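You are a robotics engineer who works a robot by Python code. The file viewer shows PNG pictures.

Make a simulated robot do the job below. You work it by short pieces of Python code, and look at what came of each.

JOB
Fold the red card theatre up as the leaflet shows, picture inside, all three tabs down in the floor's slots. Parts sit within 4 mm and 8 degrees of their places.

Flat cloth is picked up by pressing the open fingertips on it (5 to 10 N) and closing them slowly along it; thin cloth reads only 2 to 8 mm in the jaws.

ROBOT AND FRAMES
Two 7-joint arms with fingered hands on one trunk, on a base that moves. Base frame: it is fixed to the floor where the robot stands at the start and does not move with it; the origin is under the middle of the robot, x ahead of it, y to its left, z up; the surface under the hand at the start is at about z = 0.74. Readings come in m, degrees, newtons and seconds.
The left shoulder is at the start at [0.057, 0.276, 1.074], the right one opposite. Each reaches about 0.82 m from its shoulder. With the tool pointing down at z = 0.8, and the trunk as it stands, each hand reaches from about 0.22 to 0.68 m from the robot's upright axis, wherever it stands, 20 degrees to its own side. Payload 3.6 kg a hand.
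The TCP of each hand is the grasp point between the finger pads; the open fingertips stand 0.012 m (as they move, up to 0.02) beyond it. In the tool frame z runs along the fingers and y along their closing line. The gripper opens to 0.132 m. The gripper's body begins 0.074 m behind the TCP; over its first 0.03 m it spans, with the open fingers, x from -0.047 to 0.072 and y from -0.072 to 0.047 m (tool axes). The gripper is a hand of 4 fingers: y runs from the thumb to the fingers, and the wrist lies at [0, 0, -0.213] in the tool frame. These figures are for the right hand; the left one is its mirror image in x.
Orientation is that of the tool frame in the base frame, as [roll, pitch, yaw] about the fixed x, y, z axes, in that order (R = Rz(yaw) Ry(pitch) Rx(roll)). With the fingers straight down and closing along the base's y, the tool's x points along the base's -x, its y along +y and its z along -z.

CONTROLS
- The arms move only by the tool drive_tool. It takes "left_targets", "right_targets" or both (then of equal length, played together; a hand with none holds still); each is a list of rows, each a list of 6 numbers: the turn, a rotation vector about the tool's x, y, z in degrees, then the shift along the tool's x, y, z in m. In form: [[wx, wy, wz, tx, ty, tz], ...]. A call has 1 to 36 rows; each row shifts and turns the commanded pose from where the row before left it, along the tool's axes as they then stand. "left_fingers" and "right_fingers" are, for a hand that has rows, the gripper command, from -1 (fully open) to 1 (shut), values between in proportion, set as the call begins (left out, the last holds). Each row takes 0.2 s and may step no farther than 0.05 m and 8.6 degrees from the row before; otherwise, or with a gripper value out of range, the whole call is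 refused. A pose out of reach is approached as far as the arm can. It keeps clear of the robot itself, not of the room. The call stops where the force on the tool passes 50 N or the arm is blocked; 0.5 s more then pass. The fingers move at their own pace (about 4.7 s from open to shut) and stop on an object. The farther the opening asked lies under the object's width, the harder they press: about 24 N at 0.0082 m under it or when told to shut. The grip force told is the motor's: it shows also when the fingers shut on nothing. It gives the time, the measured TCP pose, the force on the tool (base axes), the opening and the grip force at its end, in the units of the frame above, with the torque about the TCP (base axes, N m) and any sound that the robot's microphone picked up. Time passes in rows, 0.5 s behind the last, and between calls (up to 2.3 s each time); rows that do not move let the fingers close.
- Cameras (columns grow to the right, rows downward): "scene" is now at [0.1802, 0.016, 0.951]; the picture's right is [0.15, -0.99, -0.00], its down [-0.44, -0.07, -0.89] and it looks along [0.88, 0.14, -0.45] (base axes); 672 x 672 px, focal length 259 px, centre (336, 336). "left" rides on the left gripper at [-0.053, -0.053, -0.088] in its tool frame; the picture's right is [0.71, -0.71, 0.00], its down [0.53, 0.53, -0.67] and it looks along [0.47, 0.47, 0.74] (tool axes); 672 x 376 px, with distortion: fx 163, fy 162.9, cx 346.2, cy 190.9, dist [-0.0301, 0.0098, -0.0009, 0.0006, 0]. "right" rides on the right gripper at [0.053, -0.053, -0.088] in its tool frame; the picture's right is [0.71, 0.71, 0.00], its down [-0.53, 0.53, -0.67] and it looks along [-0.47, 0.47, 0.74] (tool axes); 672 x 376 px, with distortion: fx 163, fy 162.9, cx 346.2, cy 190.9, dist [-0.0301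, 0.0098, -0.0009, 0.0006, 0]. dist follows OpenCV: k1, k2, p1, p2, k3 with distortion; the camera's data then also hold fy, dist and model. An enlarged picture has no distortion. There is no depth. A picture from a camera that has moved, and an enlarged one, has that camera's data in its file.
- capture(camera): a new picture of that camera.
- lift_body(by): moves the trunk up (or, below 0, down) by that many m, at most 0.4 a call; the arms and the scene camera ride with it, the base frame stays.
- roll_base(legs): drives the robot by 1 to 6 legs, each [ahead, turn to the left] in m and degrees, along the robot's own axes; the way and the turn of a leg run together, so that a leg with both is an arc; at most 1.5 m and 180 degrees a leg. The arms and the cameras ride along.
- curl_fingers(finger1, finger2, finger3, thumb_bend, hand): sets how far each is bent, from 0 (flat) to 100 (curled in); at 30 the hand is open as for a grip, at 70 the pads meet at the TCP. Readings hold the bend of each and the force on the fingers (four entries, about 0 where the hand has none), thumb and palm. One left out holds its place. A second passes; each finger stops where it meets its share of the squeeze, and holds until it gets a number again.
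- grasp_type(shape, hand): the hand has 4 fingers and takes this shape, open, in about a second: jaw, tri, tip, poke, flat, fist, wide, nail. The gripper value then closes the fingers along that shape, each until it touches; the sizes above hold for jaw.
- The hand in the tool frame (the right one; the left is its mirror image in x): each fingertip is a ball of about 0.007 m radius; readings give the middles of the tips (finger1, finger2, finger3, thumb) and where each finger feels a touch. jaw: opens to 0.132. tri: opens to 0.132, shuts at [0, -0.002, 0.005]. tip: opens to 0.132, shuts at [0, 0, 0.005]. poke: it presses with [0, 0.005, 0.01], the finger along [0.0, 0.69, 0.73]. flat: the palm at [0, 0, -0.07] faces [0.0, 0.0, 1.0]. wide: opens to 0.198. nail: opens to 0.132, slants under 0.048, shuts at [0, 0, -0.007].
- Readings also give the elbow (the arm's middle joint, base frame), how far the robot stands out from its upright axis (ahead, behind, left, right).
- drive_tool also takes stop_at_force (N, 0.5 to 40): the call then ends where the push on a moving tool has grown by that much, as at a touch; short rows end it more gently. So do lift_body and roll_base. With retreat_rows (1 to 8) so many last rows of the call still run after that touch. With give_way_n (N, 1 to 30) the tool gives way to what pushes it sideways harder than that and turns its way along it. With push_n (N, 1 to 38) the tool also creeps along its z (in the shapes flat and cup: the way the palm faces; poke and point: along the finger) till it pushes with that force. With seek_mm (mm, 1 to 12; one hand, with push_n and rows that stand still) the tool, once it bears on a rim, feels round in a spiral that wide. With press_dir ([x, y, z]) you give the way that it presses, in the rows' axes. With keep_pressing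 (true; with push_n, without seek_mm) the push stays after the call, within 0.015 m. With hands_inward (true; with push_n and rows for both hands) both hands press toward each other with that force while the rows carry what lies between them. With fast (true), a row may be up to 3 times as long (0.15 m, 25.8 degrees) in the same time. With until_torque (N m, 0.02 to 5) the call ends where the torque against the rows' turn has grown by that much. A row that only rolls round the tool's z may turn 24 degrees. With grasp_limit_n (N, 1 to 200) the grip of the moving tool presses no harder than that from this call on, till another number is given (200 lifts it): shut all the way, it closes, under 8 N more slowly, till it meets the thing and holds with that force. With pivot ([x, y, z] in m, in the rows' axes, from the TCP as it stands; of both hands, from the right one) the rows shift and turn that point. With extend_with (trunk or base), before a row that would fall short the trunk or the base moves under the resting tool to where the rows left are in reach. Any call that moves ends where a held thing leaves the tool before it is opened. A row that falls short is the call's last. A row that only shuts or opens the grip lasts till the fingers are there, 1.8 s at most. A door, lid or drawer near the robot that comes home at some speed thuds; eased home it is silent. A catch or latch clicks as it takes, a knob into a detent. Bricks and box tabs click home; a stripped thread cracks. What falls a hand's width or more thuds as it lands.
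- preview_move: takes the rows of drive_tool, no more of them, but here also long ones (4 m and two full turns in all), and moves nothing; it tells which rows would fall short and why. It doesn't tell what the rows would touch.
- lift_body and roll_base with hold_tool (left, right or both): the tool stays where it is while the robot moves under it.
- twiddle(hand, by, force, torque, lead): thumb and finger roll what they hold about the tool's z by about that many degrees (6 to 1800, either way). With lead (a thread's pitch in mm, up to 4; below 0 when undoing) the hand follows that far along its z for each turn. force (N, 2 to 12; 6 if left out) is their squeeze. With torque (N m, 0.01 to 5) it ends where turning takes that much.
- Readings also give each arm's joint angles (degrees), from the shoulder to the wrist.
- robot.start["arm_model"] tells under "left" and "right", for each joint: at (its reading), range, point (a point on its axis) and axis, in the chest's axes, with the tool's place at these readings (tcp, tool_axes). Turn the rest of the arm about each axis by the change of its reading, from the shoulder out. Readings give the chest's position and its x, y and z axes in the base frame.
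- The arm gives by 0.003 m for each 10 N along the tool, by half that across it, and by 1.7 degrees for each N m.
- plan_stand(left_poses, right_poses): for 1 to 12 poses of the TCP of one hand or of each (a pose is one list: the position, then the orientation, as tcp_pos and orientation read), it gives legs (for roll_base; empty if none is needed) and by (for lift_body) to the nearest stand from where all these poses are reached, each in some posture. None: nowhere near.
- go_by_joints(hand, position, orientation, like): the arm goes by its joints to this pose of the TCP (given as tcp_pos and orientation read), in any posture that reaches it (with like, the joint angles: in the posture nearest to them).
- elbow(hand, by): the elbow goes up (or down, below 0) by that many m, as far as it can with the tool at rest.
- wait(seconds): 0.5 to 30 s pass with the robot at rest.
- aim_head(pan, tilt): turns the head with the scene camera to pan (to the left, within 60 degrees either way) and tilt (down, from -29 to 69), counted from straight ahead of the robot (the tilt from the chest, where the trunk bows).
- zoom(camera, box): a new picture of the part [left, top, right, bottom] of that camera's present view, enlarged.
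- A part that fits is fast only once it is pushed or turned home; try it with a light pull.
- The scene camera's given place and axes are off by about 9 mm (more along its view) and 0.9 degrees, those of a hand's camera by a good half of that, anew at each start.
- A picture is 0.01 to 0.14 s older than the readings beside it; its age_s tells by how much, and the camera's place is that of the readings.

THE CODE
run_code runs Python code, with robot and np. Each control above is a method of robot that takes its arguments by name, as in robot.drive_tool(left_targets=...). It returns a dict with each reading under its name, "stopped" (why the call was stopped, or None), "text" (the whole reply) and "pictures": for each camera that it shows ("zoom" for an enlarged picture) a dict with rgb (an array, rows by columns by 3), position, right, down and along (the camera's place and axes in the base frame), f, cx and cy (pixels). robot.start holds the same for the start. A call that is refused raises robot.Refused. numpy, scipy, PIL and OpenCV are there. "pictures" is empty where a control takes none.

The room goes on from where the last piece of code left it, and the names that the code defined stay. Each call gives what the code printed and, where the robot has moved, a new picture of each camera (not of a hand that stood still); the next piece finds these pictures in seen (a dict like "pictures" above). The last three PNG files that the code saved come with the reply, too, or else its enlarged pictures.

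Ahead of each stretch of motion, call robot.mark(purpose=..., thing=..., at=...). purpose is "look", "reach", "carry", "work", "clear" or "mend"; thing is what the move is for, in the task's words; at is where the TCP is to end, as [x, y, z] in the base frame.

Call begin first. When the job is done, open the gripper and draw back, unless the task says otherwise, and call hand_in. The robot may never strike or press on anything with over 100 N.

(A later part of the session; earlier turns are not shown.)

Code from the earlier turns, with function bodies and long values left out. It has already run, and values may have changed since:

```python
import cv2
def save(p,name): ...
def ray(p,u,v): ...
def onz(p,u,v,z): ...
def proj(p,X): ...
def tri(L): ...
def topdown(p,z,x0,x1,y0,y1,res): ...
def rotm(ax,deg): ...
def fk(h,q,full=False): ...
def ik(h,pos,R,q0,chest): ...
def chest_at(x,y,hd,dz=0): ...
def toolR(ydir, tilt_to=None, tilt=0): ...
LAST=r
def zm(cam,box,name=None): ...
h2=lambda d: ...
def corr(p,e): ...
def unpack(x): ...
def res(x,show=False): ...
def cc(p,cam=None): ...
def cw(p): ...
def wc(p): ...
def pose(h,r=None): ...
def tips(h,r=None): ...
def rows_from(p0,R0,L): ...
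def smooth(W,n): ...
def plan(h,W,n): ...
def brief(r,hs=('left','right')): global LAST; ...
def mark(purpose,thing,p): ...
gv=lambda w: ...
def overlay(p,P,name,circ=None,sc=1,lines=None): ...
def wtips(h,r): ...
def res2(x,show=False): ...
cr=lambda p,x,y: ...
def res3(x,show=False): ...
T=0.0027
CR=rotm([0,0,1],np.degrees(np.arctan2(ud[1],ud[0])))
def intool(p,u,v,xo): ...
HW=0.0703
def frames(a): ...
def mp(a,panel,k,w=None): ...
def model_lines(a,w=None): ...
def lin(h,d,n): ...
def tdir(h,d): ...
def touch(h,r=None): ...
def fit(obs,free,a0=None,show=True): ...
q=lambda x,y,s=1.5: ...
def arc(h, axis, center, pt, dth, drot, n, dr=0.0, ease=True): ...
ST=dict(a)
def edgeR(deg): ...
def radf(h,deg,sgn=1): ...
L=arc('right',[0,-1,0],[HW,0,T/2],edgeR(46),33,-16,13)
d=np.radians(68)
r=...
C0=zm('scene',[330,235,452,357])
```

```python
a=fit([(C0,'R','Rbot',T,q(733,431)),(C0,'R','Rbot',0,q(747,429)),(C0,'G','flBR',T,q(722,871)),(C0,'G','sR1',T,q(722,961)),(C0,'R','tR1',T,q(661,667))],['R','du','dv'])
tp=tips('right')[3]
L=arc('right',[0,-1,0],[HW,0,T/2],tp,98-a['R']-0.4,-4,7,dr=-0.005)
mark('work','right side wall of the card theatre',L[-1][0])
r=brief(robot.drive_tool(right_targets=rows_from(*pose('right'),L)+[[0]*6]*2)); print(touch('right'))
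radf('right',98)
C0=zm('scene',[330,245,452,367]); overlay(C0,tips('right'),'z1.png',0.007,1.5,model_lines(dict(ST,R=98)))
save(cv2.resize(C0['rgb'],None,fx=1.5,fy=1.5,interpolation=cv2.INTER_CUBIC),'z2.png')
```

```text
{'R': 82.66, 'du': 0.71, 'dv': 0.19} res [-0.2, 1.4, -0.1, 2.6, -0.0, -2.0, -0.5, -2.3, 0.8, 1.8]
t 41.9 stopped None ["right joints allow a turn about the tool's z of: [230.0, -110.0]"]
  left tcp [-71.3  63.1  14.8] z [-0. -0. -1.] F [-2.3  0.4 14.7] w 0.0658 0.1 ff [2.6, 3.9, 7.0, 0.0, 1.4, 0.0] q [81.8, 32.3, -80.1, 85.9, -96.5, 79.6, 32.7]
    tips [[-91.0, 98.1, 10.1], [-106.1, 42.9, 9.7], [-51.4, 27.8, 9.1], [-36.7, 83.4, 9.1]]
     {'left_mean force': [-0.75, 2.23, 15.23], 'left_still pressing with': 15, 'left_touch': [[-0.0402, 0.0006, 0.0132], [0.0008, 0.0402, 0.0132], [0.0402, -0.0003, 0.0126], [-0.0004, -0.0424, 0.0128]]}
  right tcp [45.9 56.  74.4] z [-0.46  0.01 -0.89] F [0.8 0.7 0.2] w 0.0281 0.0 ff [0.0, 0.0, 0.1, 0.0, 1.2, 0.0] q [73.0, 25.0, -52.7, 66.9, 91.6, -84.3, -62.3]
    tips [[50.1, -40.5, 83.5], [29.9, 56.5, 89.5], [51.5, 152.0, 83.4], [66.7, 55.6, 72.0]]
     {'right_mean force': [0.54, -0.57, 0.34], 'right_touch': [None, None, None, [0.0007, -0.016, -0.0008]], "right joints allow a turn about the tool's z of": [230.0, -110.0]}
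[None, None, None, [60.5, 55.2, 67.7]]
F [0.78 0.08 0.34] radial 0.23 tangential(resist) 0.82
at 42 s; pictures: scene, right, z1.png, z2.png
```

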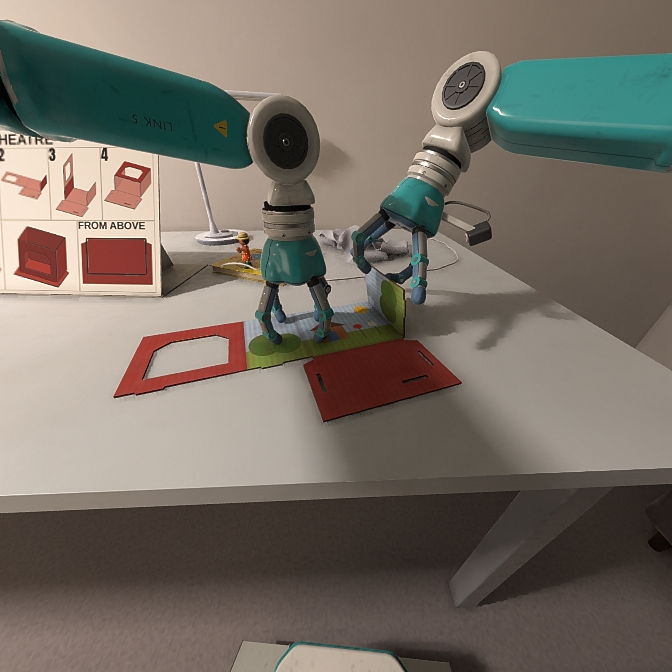

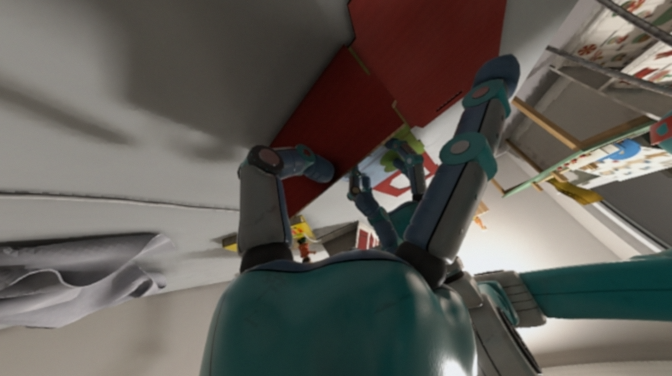

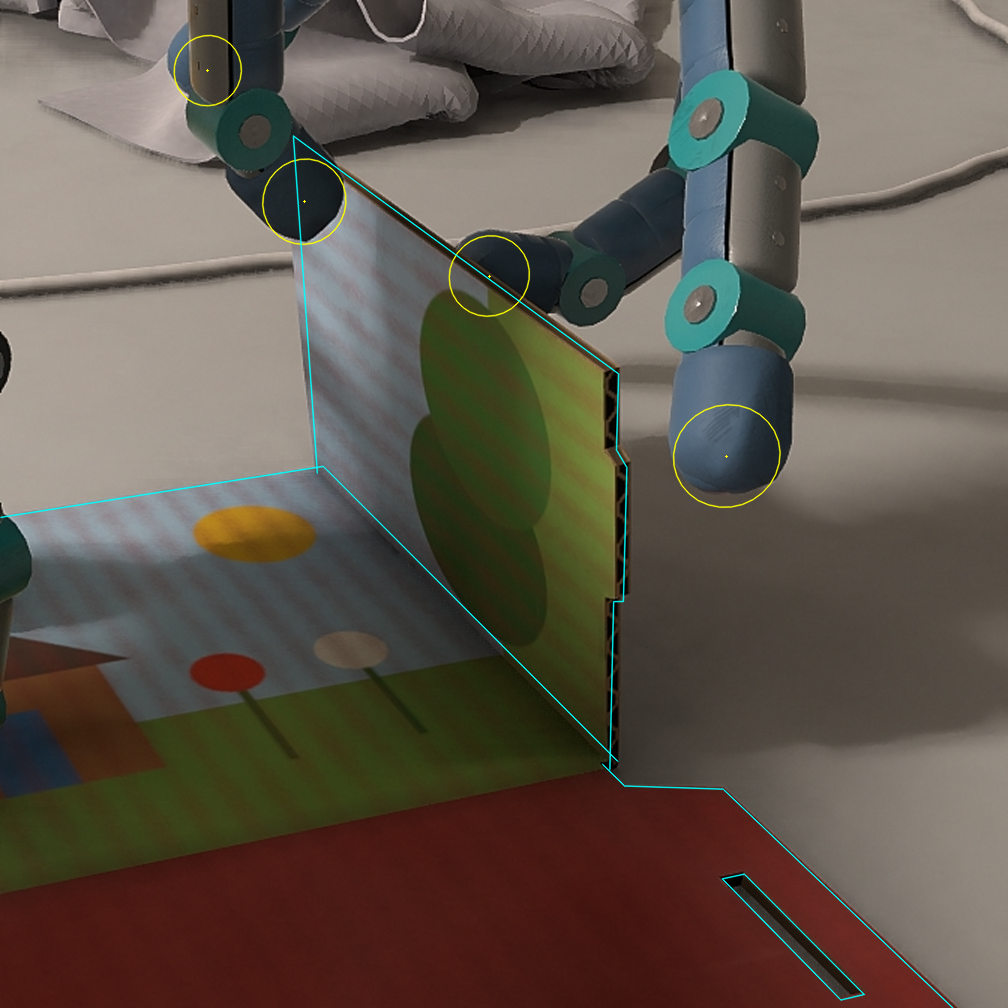

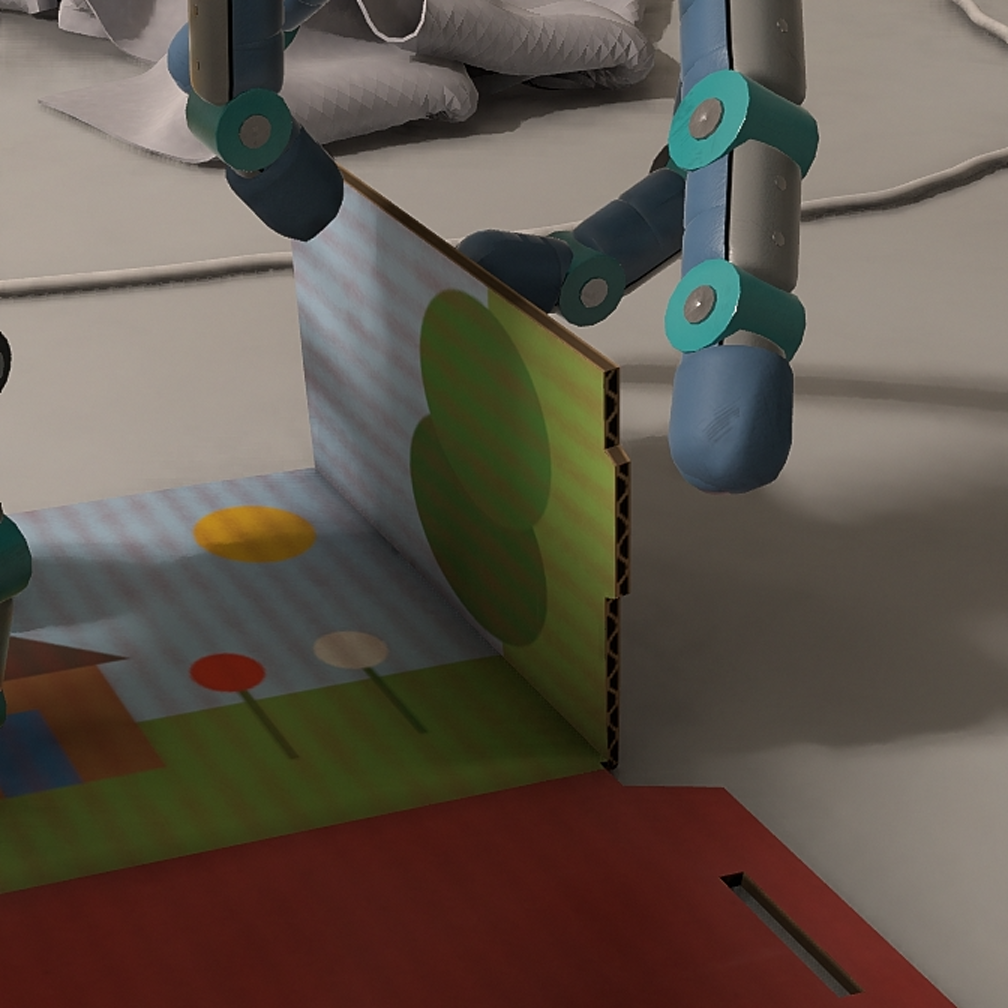

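```python
CAL=[]
ob=[(C0,'R','Rbot',T,q(604.5,370)),(C0,'R','Rbot',0,q(619.5,367)),(C0,'G','flBR',T,q(723,788)),(C0,'G','sR1',T,q(722,877)),(C0,'R','tR1',T,q(606,598))]
a=fit(ob,['R','du','dv']); Rheld=a['R']; tipheld=tips('right')[3]; poseheld=pose('right'); CAL.append(ob)
L=arc('right',[0,-1,0],[HW,0,T/2],tipheld,-19,0,5)
mark('work','right side wall of the card theatre',L[-1][0])
r=brief(robot.drive_tool(right_targets=rows_from(*pose('right'),L)),['right']); print(touch('right'))
C0=zm('scene',[330,245,452,367]); overlay(C0,tips('right'),'z1.png',0.007,1.5,model_lines(dict(ST,R=90)))
def up(p,name,s=1.5): save(cv2.resize(p['rgb'],None,fx=s,fy=s,interpolation=cv2.INTER_CUBIC),name)
up(C0,'z2.png')
```

```text
{'R': 99.53, 'du': 0.65, 'dv': 0.44} res [0.5, 2.7, 0.8, 1.4, -1.1, -2.1, -1.0, -1.8, 0.7, 1.1]
t 43.2 stopped None ["right joints allow a turn about the tool's z of: [240.0, -100.0]"]
  right tcp [67.8 54.9 73. ] z [-0.46  0.01 -0.89] F [0.7 0.3 0.3] w 0.0276 0.0 ff [0.1, 0.0, 0.1, 0.1, 0.7, 0.0] q [72.3, 26.8, -52.0, 65.9, 92.1, -85.2, -65.2]
    tips [[72.0, -41.5, 82.1], [51.8, 55.4, 88.1], [73.3, 151.0, 82.0], [88.6, 54.8, 67.9]]
     {'right_touch': [None, None, None, [0.0007, -0.015, -0.0036]], "right joints allow a turn about the tool's z of": [240.0, -100.0]}
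[None, None, None, [82.8, 54.1, 69.3]]
at 43 s; pictures: scene, right, z1.png, z2.png
```

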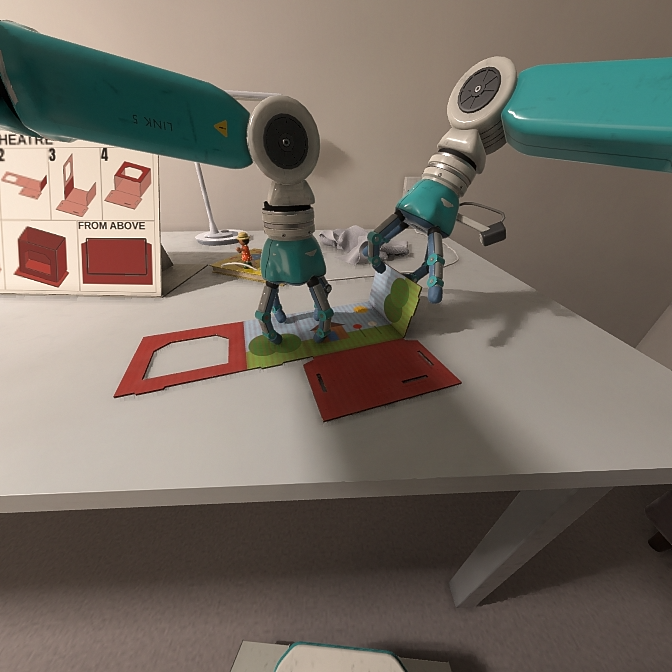

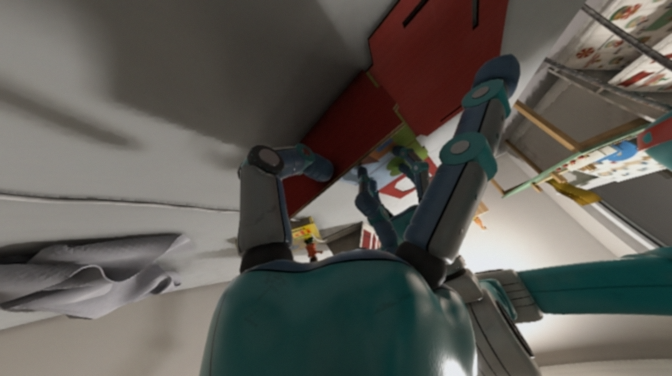

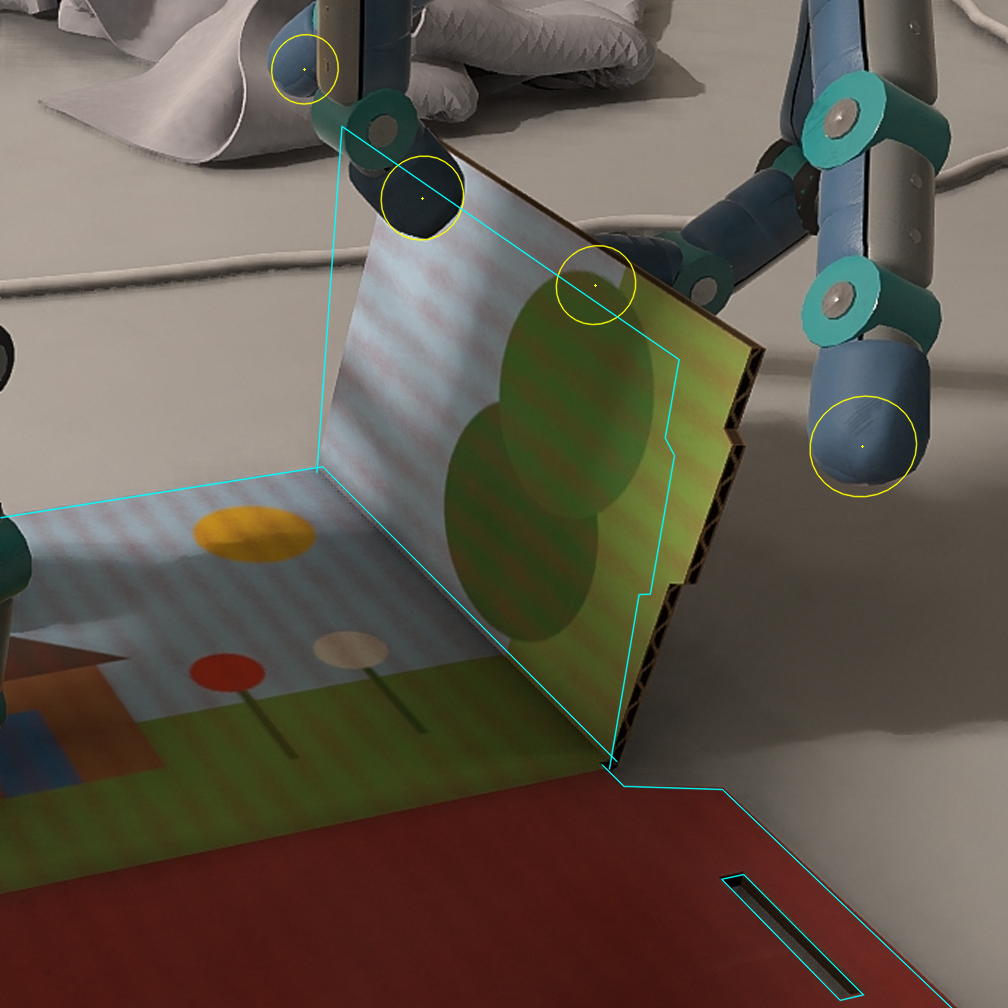

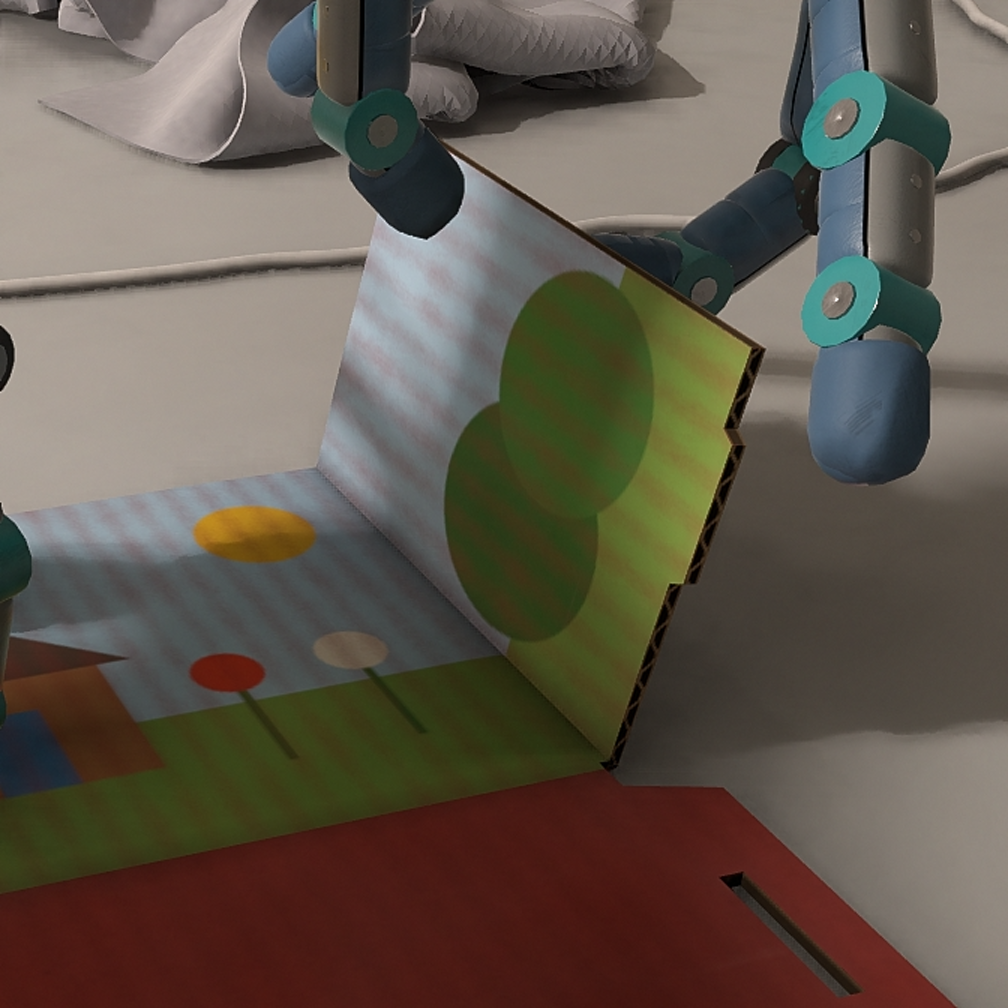

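```python
ob=[(C0,'R','Rbot',T,q(750.5,349)),(C0,'R','Rbot',0,q(765,348)),(C0,'G','flBR',T,q(723,788)),(C0,'G','sR1',T,q(721,877)),(C0,'R','tR1',T,q(669,584))]
a=fit(ob,['R','du','dv']); CAL.append(ob)
r=brief(robot.wait(seconds=2),['right']); radf('right',a['R']); print(touch('right'))
```

```text
{'R': 80.18, 'du': 0.89, 'dv': 0.38} res [-0.0, 1.0, -0.4, 2.0, -0.6, -1.9, 0.3, -1.6, 0.8, 1.6]
t 45.2 stopped None []
  right tcp [67.5 55.  72.8] z [-0.46  0.01 -0.89] F [ 0.8 -1.   0.7] w 0.0284 0.1 ff [0.0, 0.0, 0.1, 0.1, 0.7, 0.0] q [72.3, 26.8, -52.0, 65.9, 92.1, -85.1, -65.1]
    tips [[71.6, -41.5, 81.9], [51.4, 55.4, 87.9], [73.0, 151.0, 81.8], [89.4, 54.8, 69.2]]
     {'right_mean force': [0.37, -0.66, -0.01], 'right_touch': [None, None, None, [0.0014, -0.0152, -0.0031]]}
F [ 0.75 -0.11 -0.01] radial 0.12 tangential(resist) 0.74
[None, None, None, [82.4, 53.5, 68.5]]
at 45 s; pictures: scene
```

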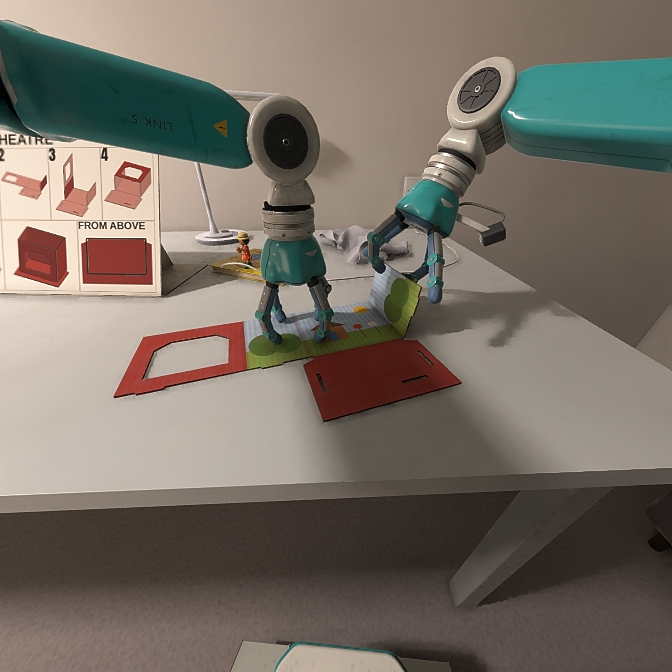

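```python
def ballR(deg,rad,off=0.008,v=0.055):
    c,s_=np.cos(np.radians(deg)),np.sin(np.radians(deg)); return np.array([HW+rad*c+off*s_,v,T/2+rad*s_-off*c])
print(ballR(80.2,0.069),ballR(99.5,0.069),tipheld)
th=np.array([0.0005,-0.0213,-0.0059])
def poseR(deg,rad,tilt): R=toolR(180,0,tilt); return ballR(deg,rad,0.0075)-R@th,R
L=[poseR(80+60*s,0.069-0.016*s**1.5,27.5+12.5*s) for s in np.linspace(0,1,15)[1:]]
mark('work','right side wall of the card theatre',L[-1][0])
r=brief(robot.drive_tool(right_targets=rows_from(*pose('right'),L)+[[0]*6]*3,stop_at_force=8)); print(touch('right'))
radf('right',140)
C0=zm('scene',[300,235,432,367]); overlay(C0,tips('right'),'z1.png',0.007,1.5,model_lines(dict(ST,R=140)))
up(C0,'z2.png')
```

```text
[0.0899 0.055  0.068 ] [0.0668 0.055  0.0707] [0.0667 0.0556 0.072 ]
t 48.8 stopped None ["right joints allow a turn about the tool's z of: [240.0, -100.0]"]
  left tcp [-71.   62.9  15.1] z [-0. -0. -1.] F [-2.1  0.7 14.2] w 0.0651 0.0 ff [4.7, 2.8, 7.8, 0.1, 0.0, 0.1] q [81.8, 32.4, -80.1, 86.0, -96.5, 79.5, 32.8]
    tips [[-90.8, 97.9, 10.4], [-105.9, 42.6, 10.1], [-51.1, 27.6, 9.4], [-36.0, 82.2, 8.7]]
     {'left_mean force': [-1.12, 1.89, 15.27], 'left_still pressing with': 15, 'left_touch': [[-0.0401, -0.0001, 0.0133], [0.0002, 0.0396, 0.0125], [0.0406, 0.0007, 0.0126], None]}
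  right tcp [15.3 57.5 50.7] z [-0.64 -0.   -0.77] F [-0.1  1.2  1.4] w 0.0281 0.1 ff [0.1, 0.0, 0.1, 0.1, 1.2, 0.1] q [67.1, 21.0, -48.4, 62.1, 95.8, -80.3, -69.7]
    tips [[22.2, -38.9, 58.9], [2.9, 57.9, 68.9], [21.7, 153.6, 58.1], [34.8, 57.0, 43.5]]
     {'right_mean force': [0.13, -0.24, 1.44], 'right_touch': [None, None, None, [-0.0015, -0.0187, -0.0006]], "right joints allow a turn about the tool's z of": [240.0, -100.0]}
[None, None, None, [30.0, 59.0, 39.2]]
F [ 0.27 -0.04  1.44] radial 0.72 tangential(resist) 1.28
at 49 s; pictures: scene, right, z1.png, z2.png
```

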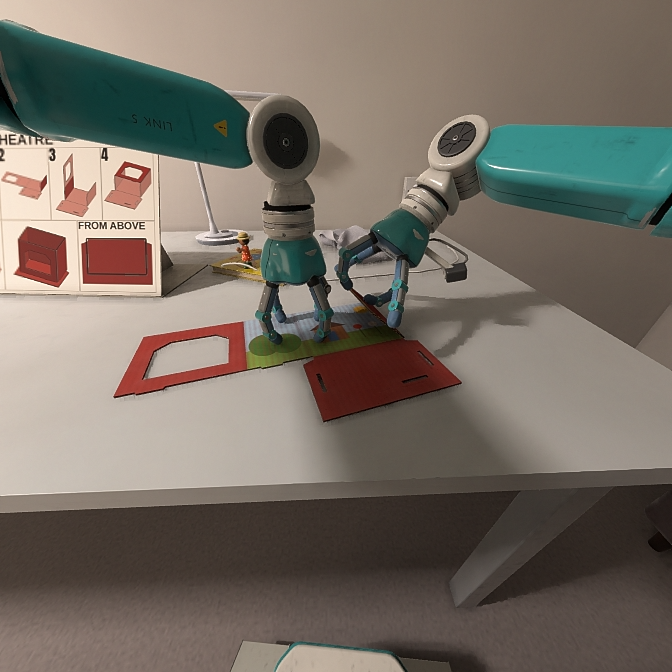

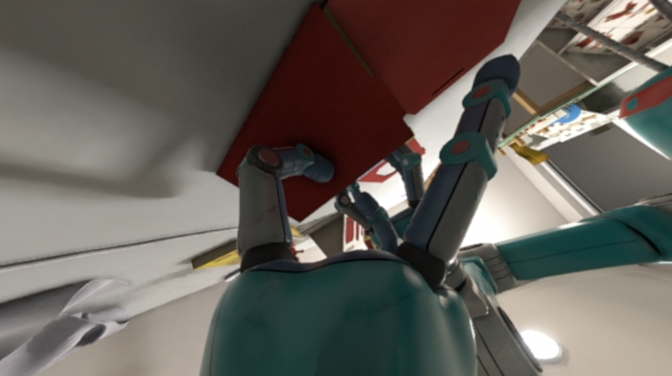

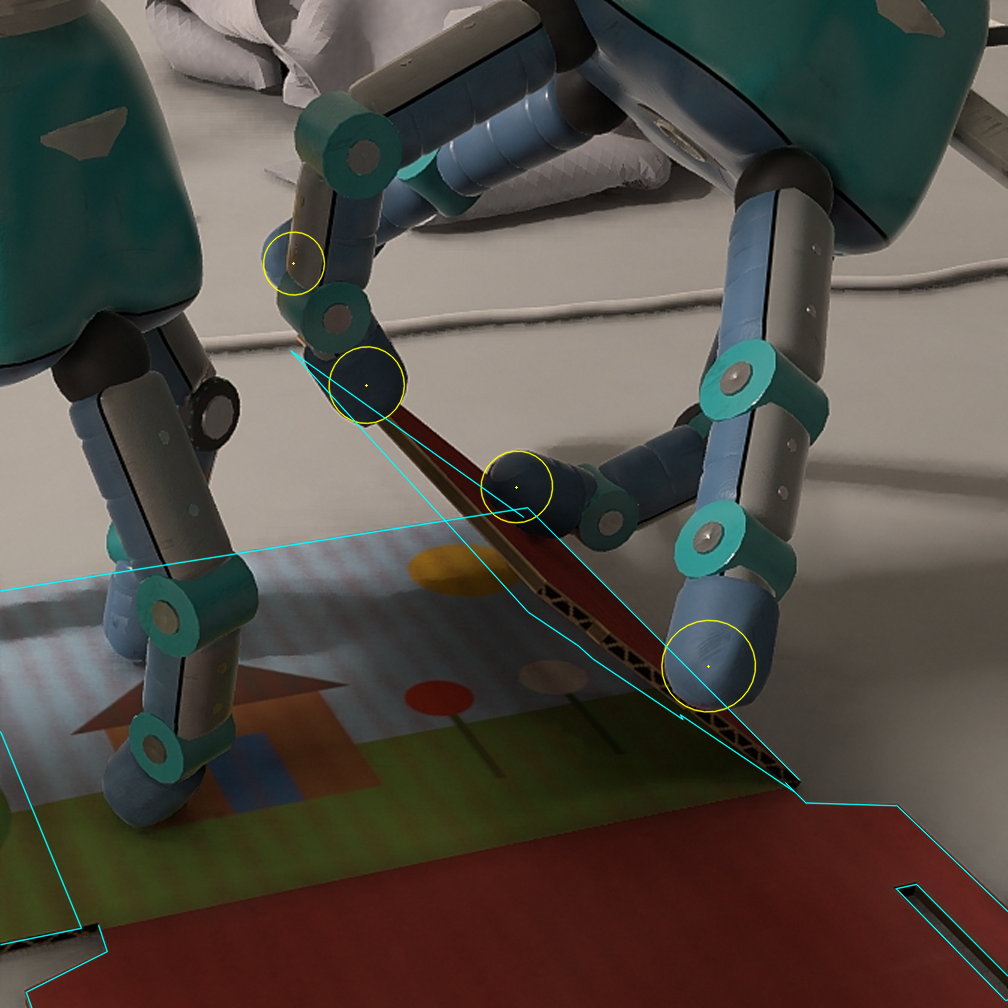

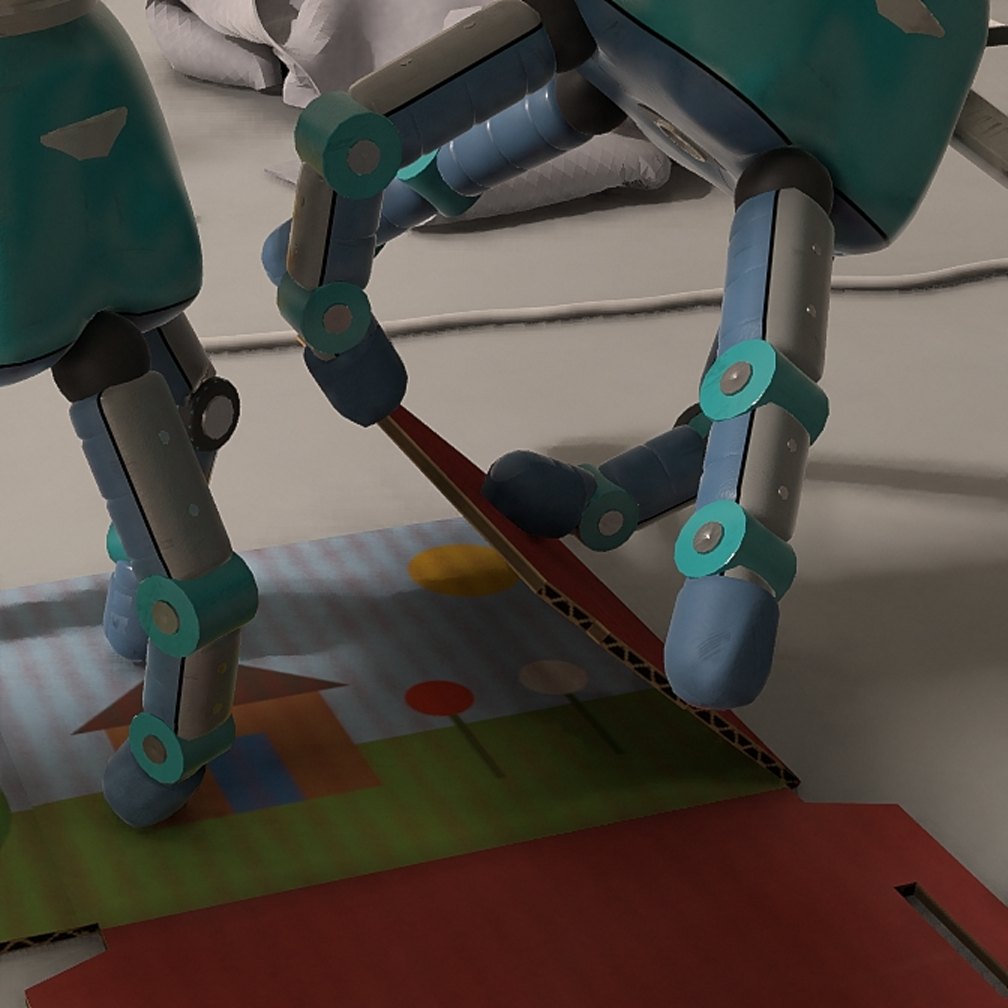

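```python
ob=[(C0,'R','Rbot',T,q(538,594)),(C0,'R','Rbot',0,q(547,583)),(C0,'G','flBR',T,q(897,804)),(C0,'G','sR1',T,q(894,887)),(C0,'G','hL',T,q(99,924)),(C0,'G','flBL',T,q(26,992))]
a=fit(ob,['R','du','dv']); CAL.append(ob); C140=C0; p140=pose('right')
save(cv2.resize(C0['rgb'][480:560,490:570],None,fx=10,fy=10,interpolation=cv2.INTER_CUBIC)*2,'z3.png')
L=[poseR(140-57*s,0.053+0.017*s**0.7,40) for s in np.linspace(0,1,9)[1:]]
mark('work','right side wall of the card theatre',L[-1][0])
r=brief(robot.drive_tool(right_targets=rows_from(*pose('right'),L)+[[0]*6]*2),['right']); print(touch('right'))
C0=zm('scene',[330,245,452,367]); overlay(C0,tips('right'),'z1.png',0.007,1.5,model_lines(dict(ST,R=90)))
up(C0,'z2.png')
```

```text
{'R': -222.34, 'du': 0.26, 'dv': -0.21} res [0.5, 1.3, 1.6, 0.5, -1.0, 0.1, 0.5, -0.0, -1.0, -0.6, -0.5, -1.2]
t 51.3 stopped None ["right joints allow a turn about the tool's z of: [250.0, -100.0]"]
  right tcp [68.1 54.5 79. ] z [-0.64 -0.   -0.77] F [-0.1 -0.9  0.3] w 0.0286 0.1 ff [0.1, 0.0, 0.0, 0.1, 0.2, 0.1] q [68.0, 26.3, -45.2, 62.0, 98.4, -85.5, -72.4]
    tips [[75.0, -41.9, 87.2], [55.7, 54.8, 97.2], [74.5, 150.6, 86.4], [87.8, 54.7, 70.9]]
     {'right_mean force': [0.03, -0.25, 0.04], "right joints allow a turn about the tool's z of": [250.0, -100.0]}
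[]
at 51 s; pictures: scene, right, z3.png, z1.png, z2.png
```

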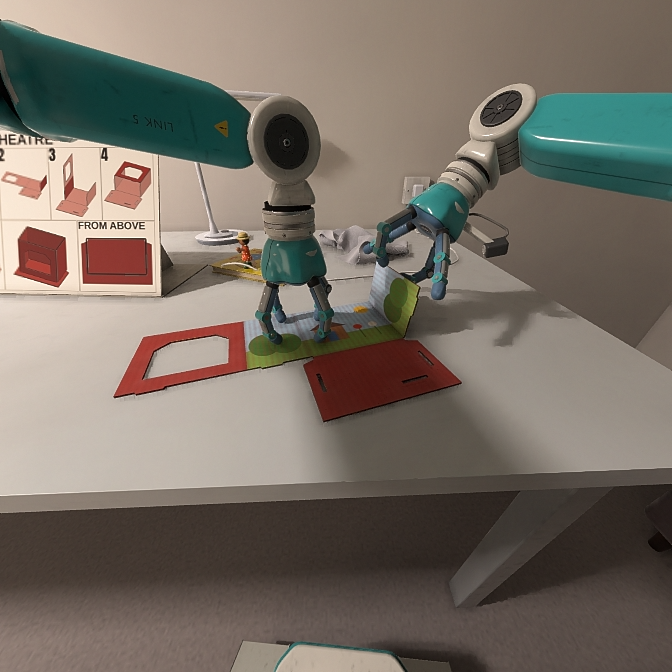

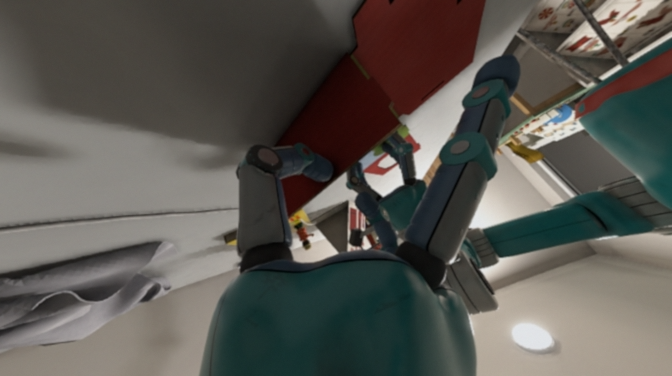

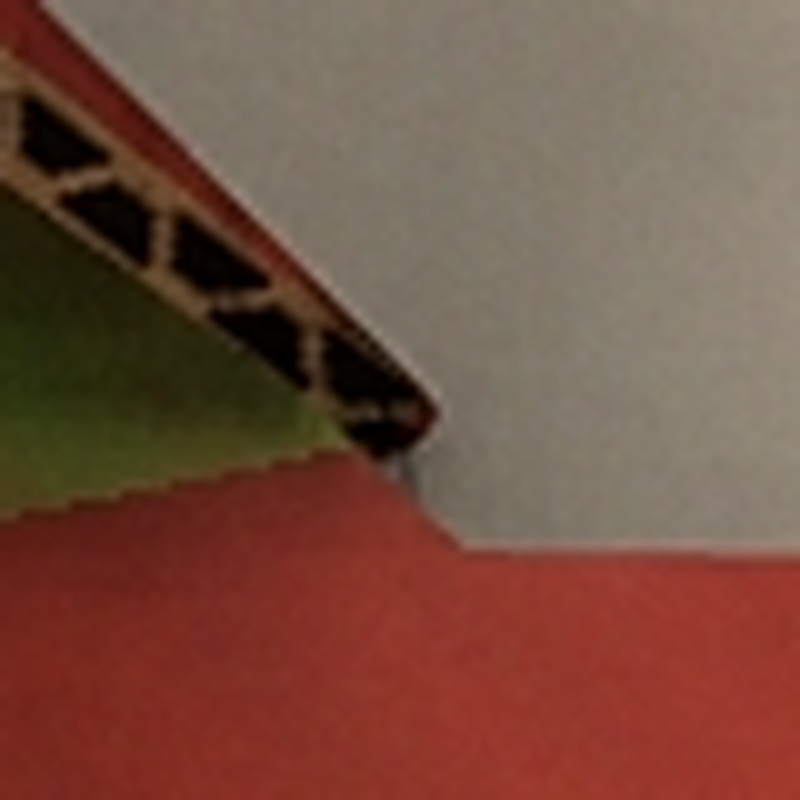

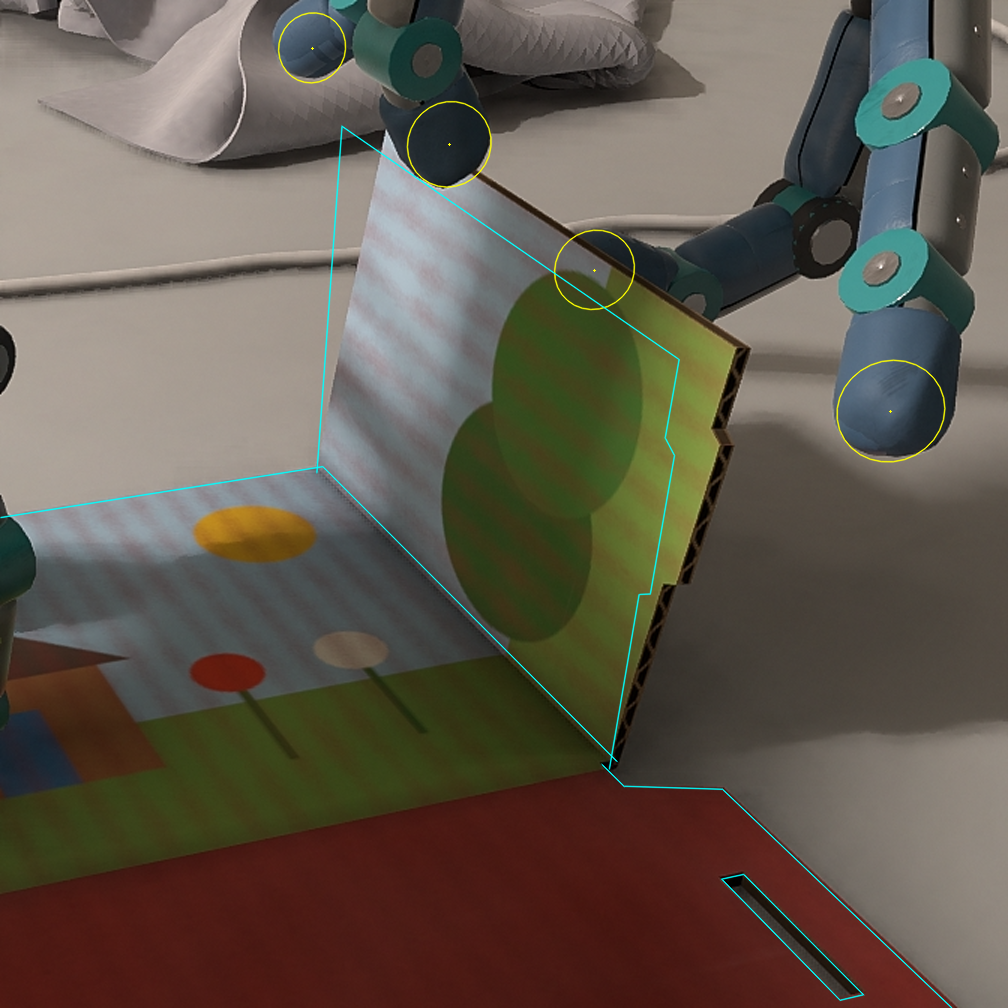

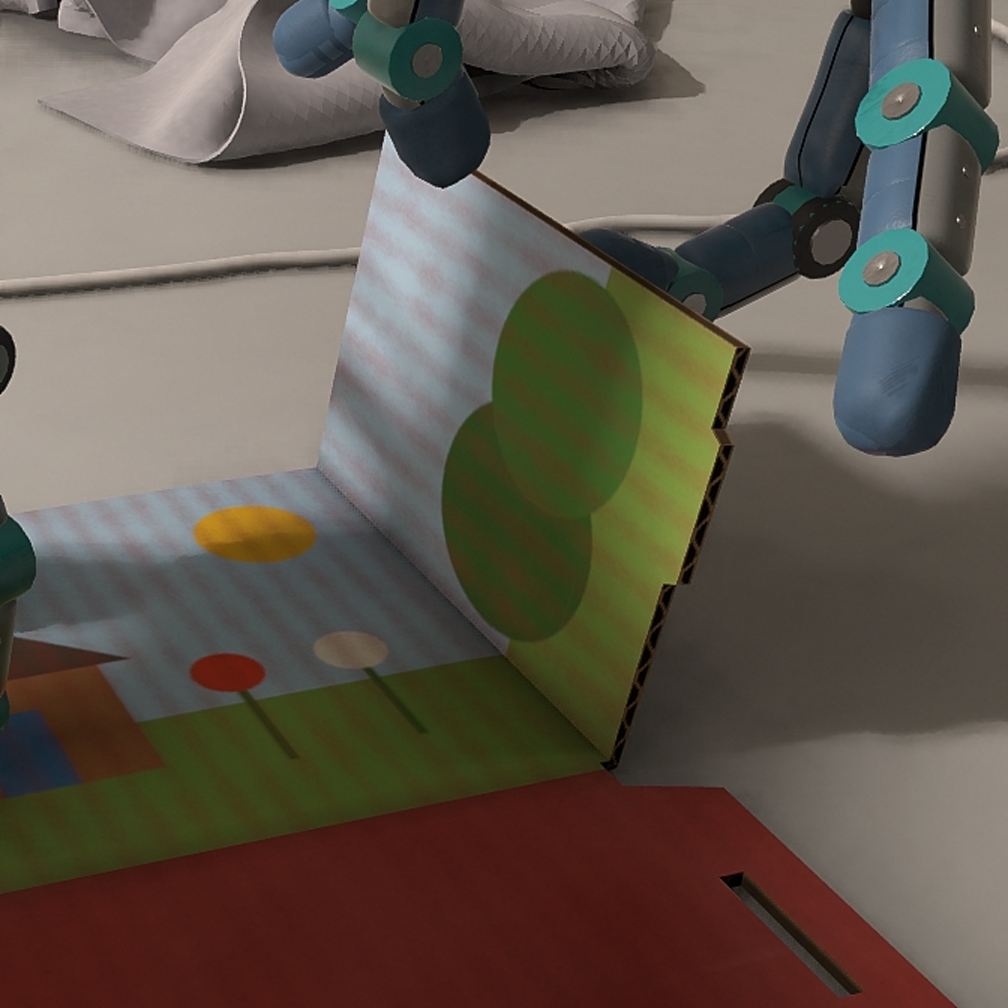

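```python
ob=[(C0,'R','Rbot',T,q(735.5,349.5)),(C0,'R','Rbot',0,q(750,348)),(C0,'G','flBR',T,q(723,788)),(C0,'G','sR1',T,q(721,877)),(C0,'R','tR1',T,q(663,585))]
a=fit(ob,['R','du','dv'],dict(ST,R=80)); CAL.append(ob)
L=[poseR(83+78*s,0.070-0.030*s**1.2,40-7*s**2) for s in np.linspace(0,1,15)[1:]]
mark('work','right side wall of the card theatre',L[-1][0])
r=brief(robot.drive_tool(right_targets=rows_from(*pose('right'),L)+[[0]*6]*3,stop_at_force=8)); print(touch('right'))
radf('right',160)
C0=zm('scene',[300,255,432,387]); overlay(C0,tips('right'),'z1.png',0.007,1.5,model_lines(dict(ST,R=160)))
up(C0,'z2.png')
```

```text
{'R': 82.29, 'du': 0.81, 'dv': 0.26} res [0.0, 0.8, -0.2, 1.8, -0.6, -1.7, 0.3, -1.4, 0.4, 1.4]
t 55.6 stopped None ["right joints allow a turn about the tool's z of: [240.0, -100.0]"]
  left tcp [-71.3  63.   15.2] z [-0.  0. -1.] F [-2.1  0.6 14.3] w 0.0672 0.0 ff [5.3, 2.7, 6.8, 0.0, 0.0, 0.0] q [81.8, 32.3, -80.2, 85.9, -96.6, 79.5, 32.8]
    tips [[-91.1, 98.0, 10.6], [-106.2, 42.7, 10.2], [-51.4, 27.7, 9.5], [-37.3, 82.8, 10.3]]
     {'left_mean force': [-0.47, 1.71, 14.39], 'left_still pressing with': 15, 'left_touch': [[-0.04, 0.0, 0.0131], [0.0002, 0.0402, 0.013], [0.041, 0.0001, 0.0125], None]}
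  right tcp [11.  55.  29.3] z [-0.55 -0.   -0.84] F [ 0.2 -0.1  1.9] w 0.0281 0.0 ff [0.1, 0.0, 0.1, 0.1, 2.3, 0.1] q [68.2, 20.0, -52.6, 62.9, 91.1, -78.9, -66.5]
    tips [[17.0, -41.4, 38.0], [-3.5, 55.3, 45.9], [16.3, 151.1, 37.6], [31.5, 55.3, 23.6]]
     {'right_mean force': [-0.36, -0.14, 2.26], 'right_touch': [None, None, None, [-0.0005, -0.0411, -0.0046]], "right joints allow a turn about the tool's z of": [240.0, -100.0]}
[None, None, None, [47.9, 55.7, 10.7]]
F [-0.11 -0.37  2.26] radial 0.88 tangential(resist) 2.09
at 56 s; pictures: scene, right, z1.png, z2.png
```

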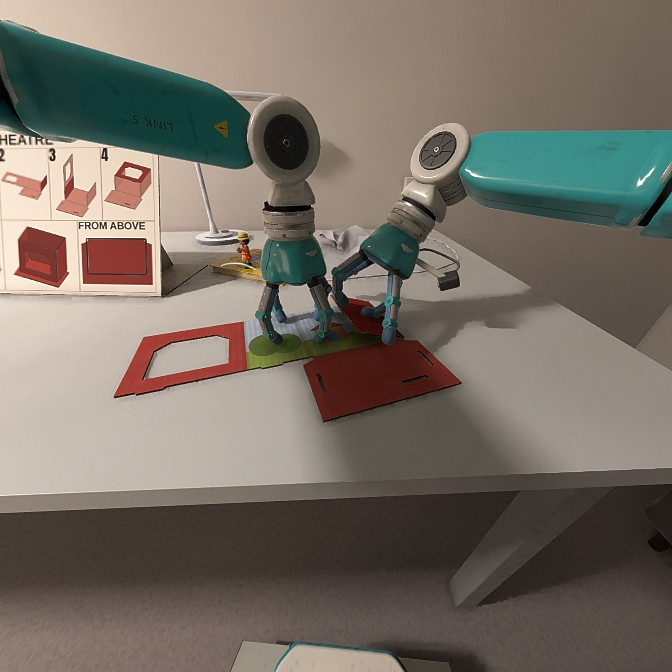

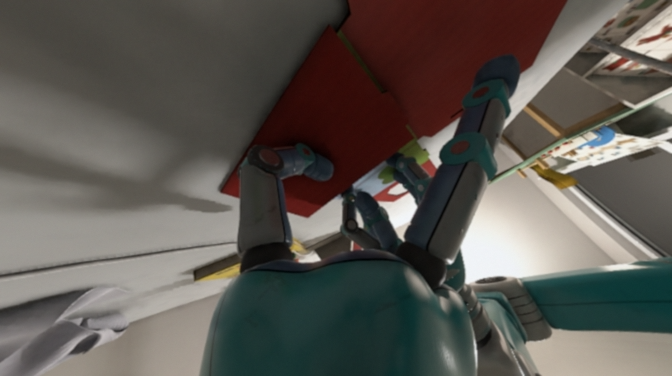

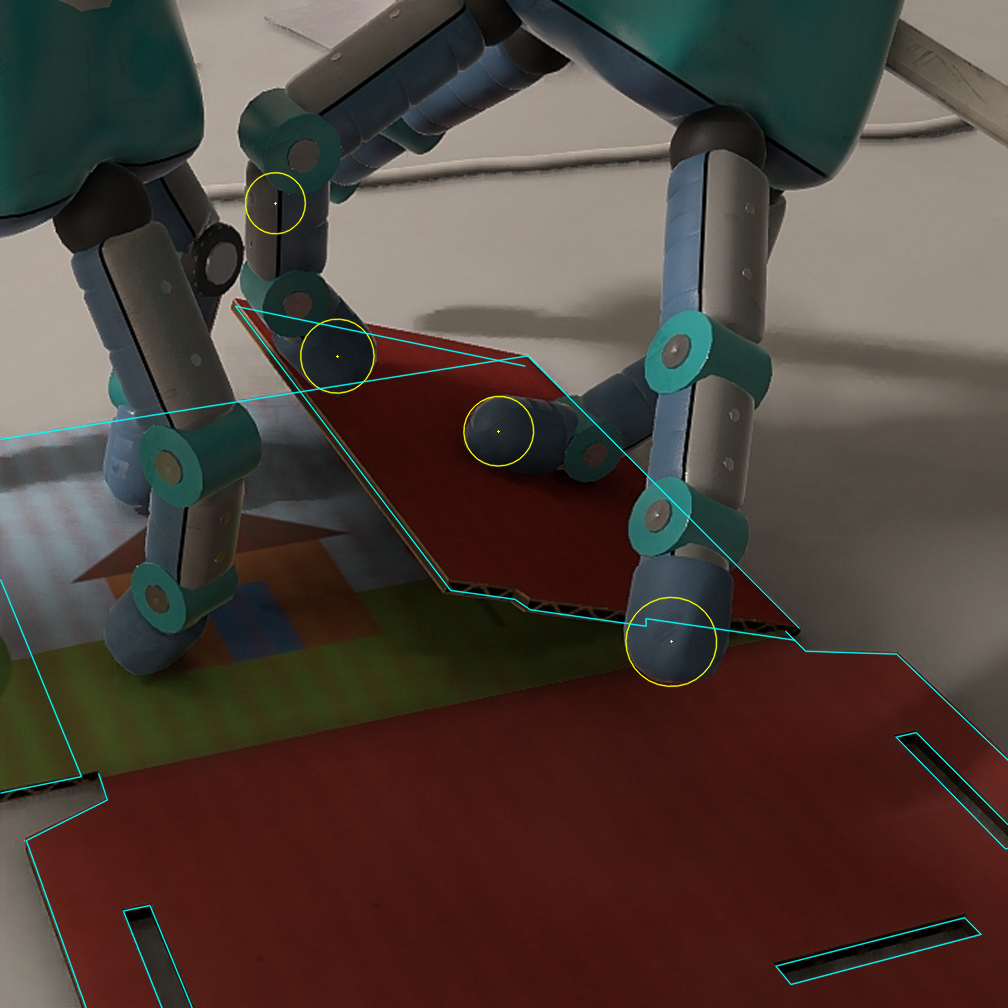

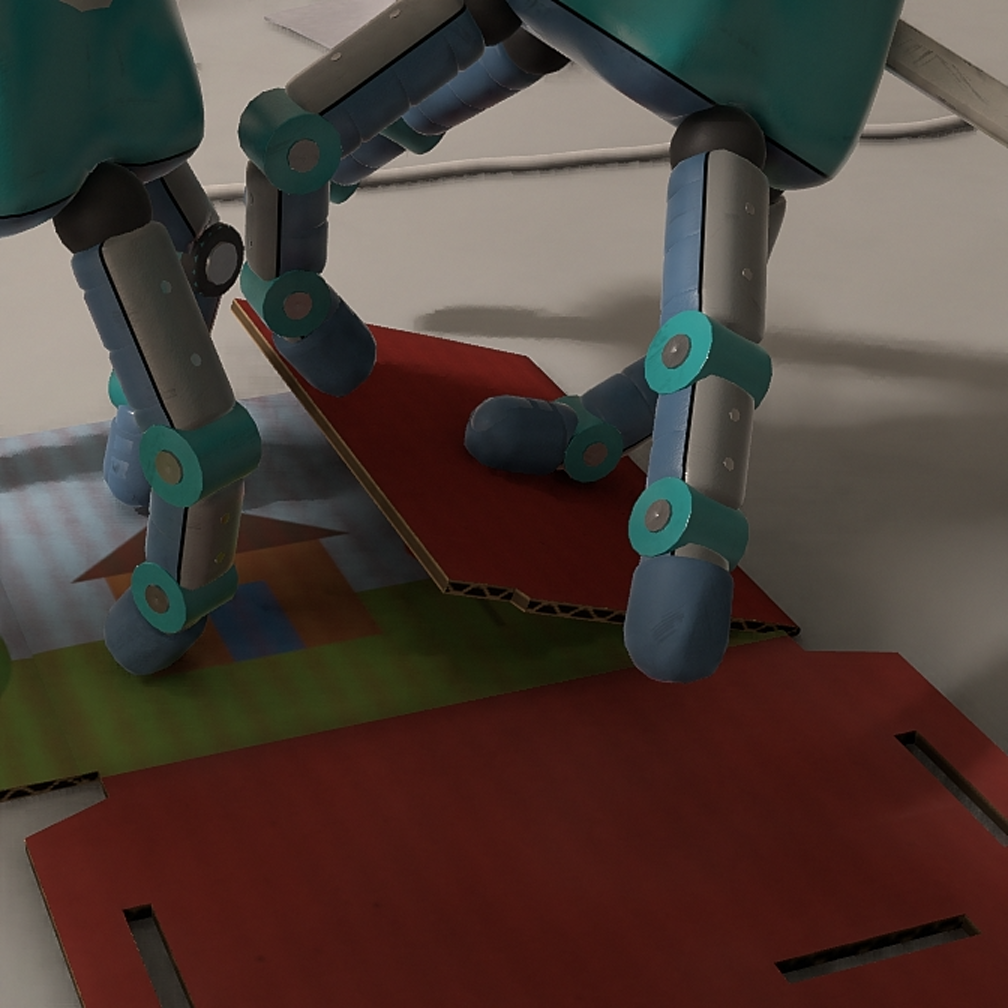

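```python
ob=[(C0,'R','Rbot',T,q(445,591)),(C0,'R','Rbot',0,q(449,580)),(C0,'R','Rtop',0,q(235,297.5)),(C0,'G','flBR',T,q(897,653)),(C0,'G','sR1',T,q(894,736)),(C0,'G','hL',T,q(99,772)),(C0,'G','flBL',T,q(26,839))]
a=fit(ob,['R','du','dv'],dict(ST,R=160)); CAL.append(ob); p160=pose('right')
L=[poseR(161-79*s,0.040+0.030*s**0.8,33+7*s**0.5) for s in np.linspace(0,1,11)[1:]]
mark('work','right side wall of the card theatre',L[-1][0])
r=brief(robot.drive_tool(right_targets=rows_from(*pose('right'),L)),['right']); print(touch('right'))
C0=zm('scene',[330,245,452,367]); overlay(C0,tips('right'),'z1.png',0.007,1.5,model_lines(dict(ST,R=90)))
up(C0,'z2.png')
```

```text
{'R': 160.7, 'du': 0.15, 'dv': -0.18} res [1.1, 1.5, 2.1, 0.0, 1.0, 0.1, -1.5, -0.4, -0.1, -0.5, -1.4, -0.4, -0.9, -0.3]
t 58.2 stopped None ["right joints allow a turn about the tool's z of: [250.0, -100.0]"]
  right tcp [67.  55.6 76.7] z [-0.64  0.   -0.77] F [ 1.  -0.   0.4] w 0.0287 0.1 ff [0.0, 0.0, 0.0, 0.0, 0.0, 0.1] q [68.0, 26.1, -45.4, 61.4, 98.4, -85.2, -72.3]
    tips [[73.0, -40.8, 85.4], [54.5, 56.2, 94.9], [74.2, 151.7, 83.6], [86.6, 55.6, 68.6]]
     {"right joints allow a turn about the tool's z of": [250.0, -100.0]}
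[]
at 58 s; pictures: scene, right, z1.png, z2.png
```

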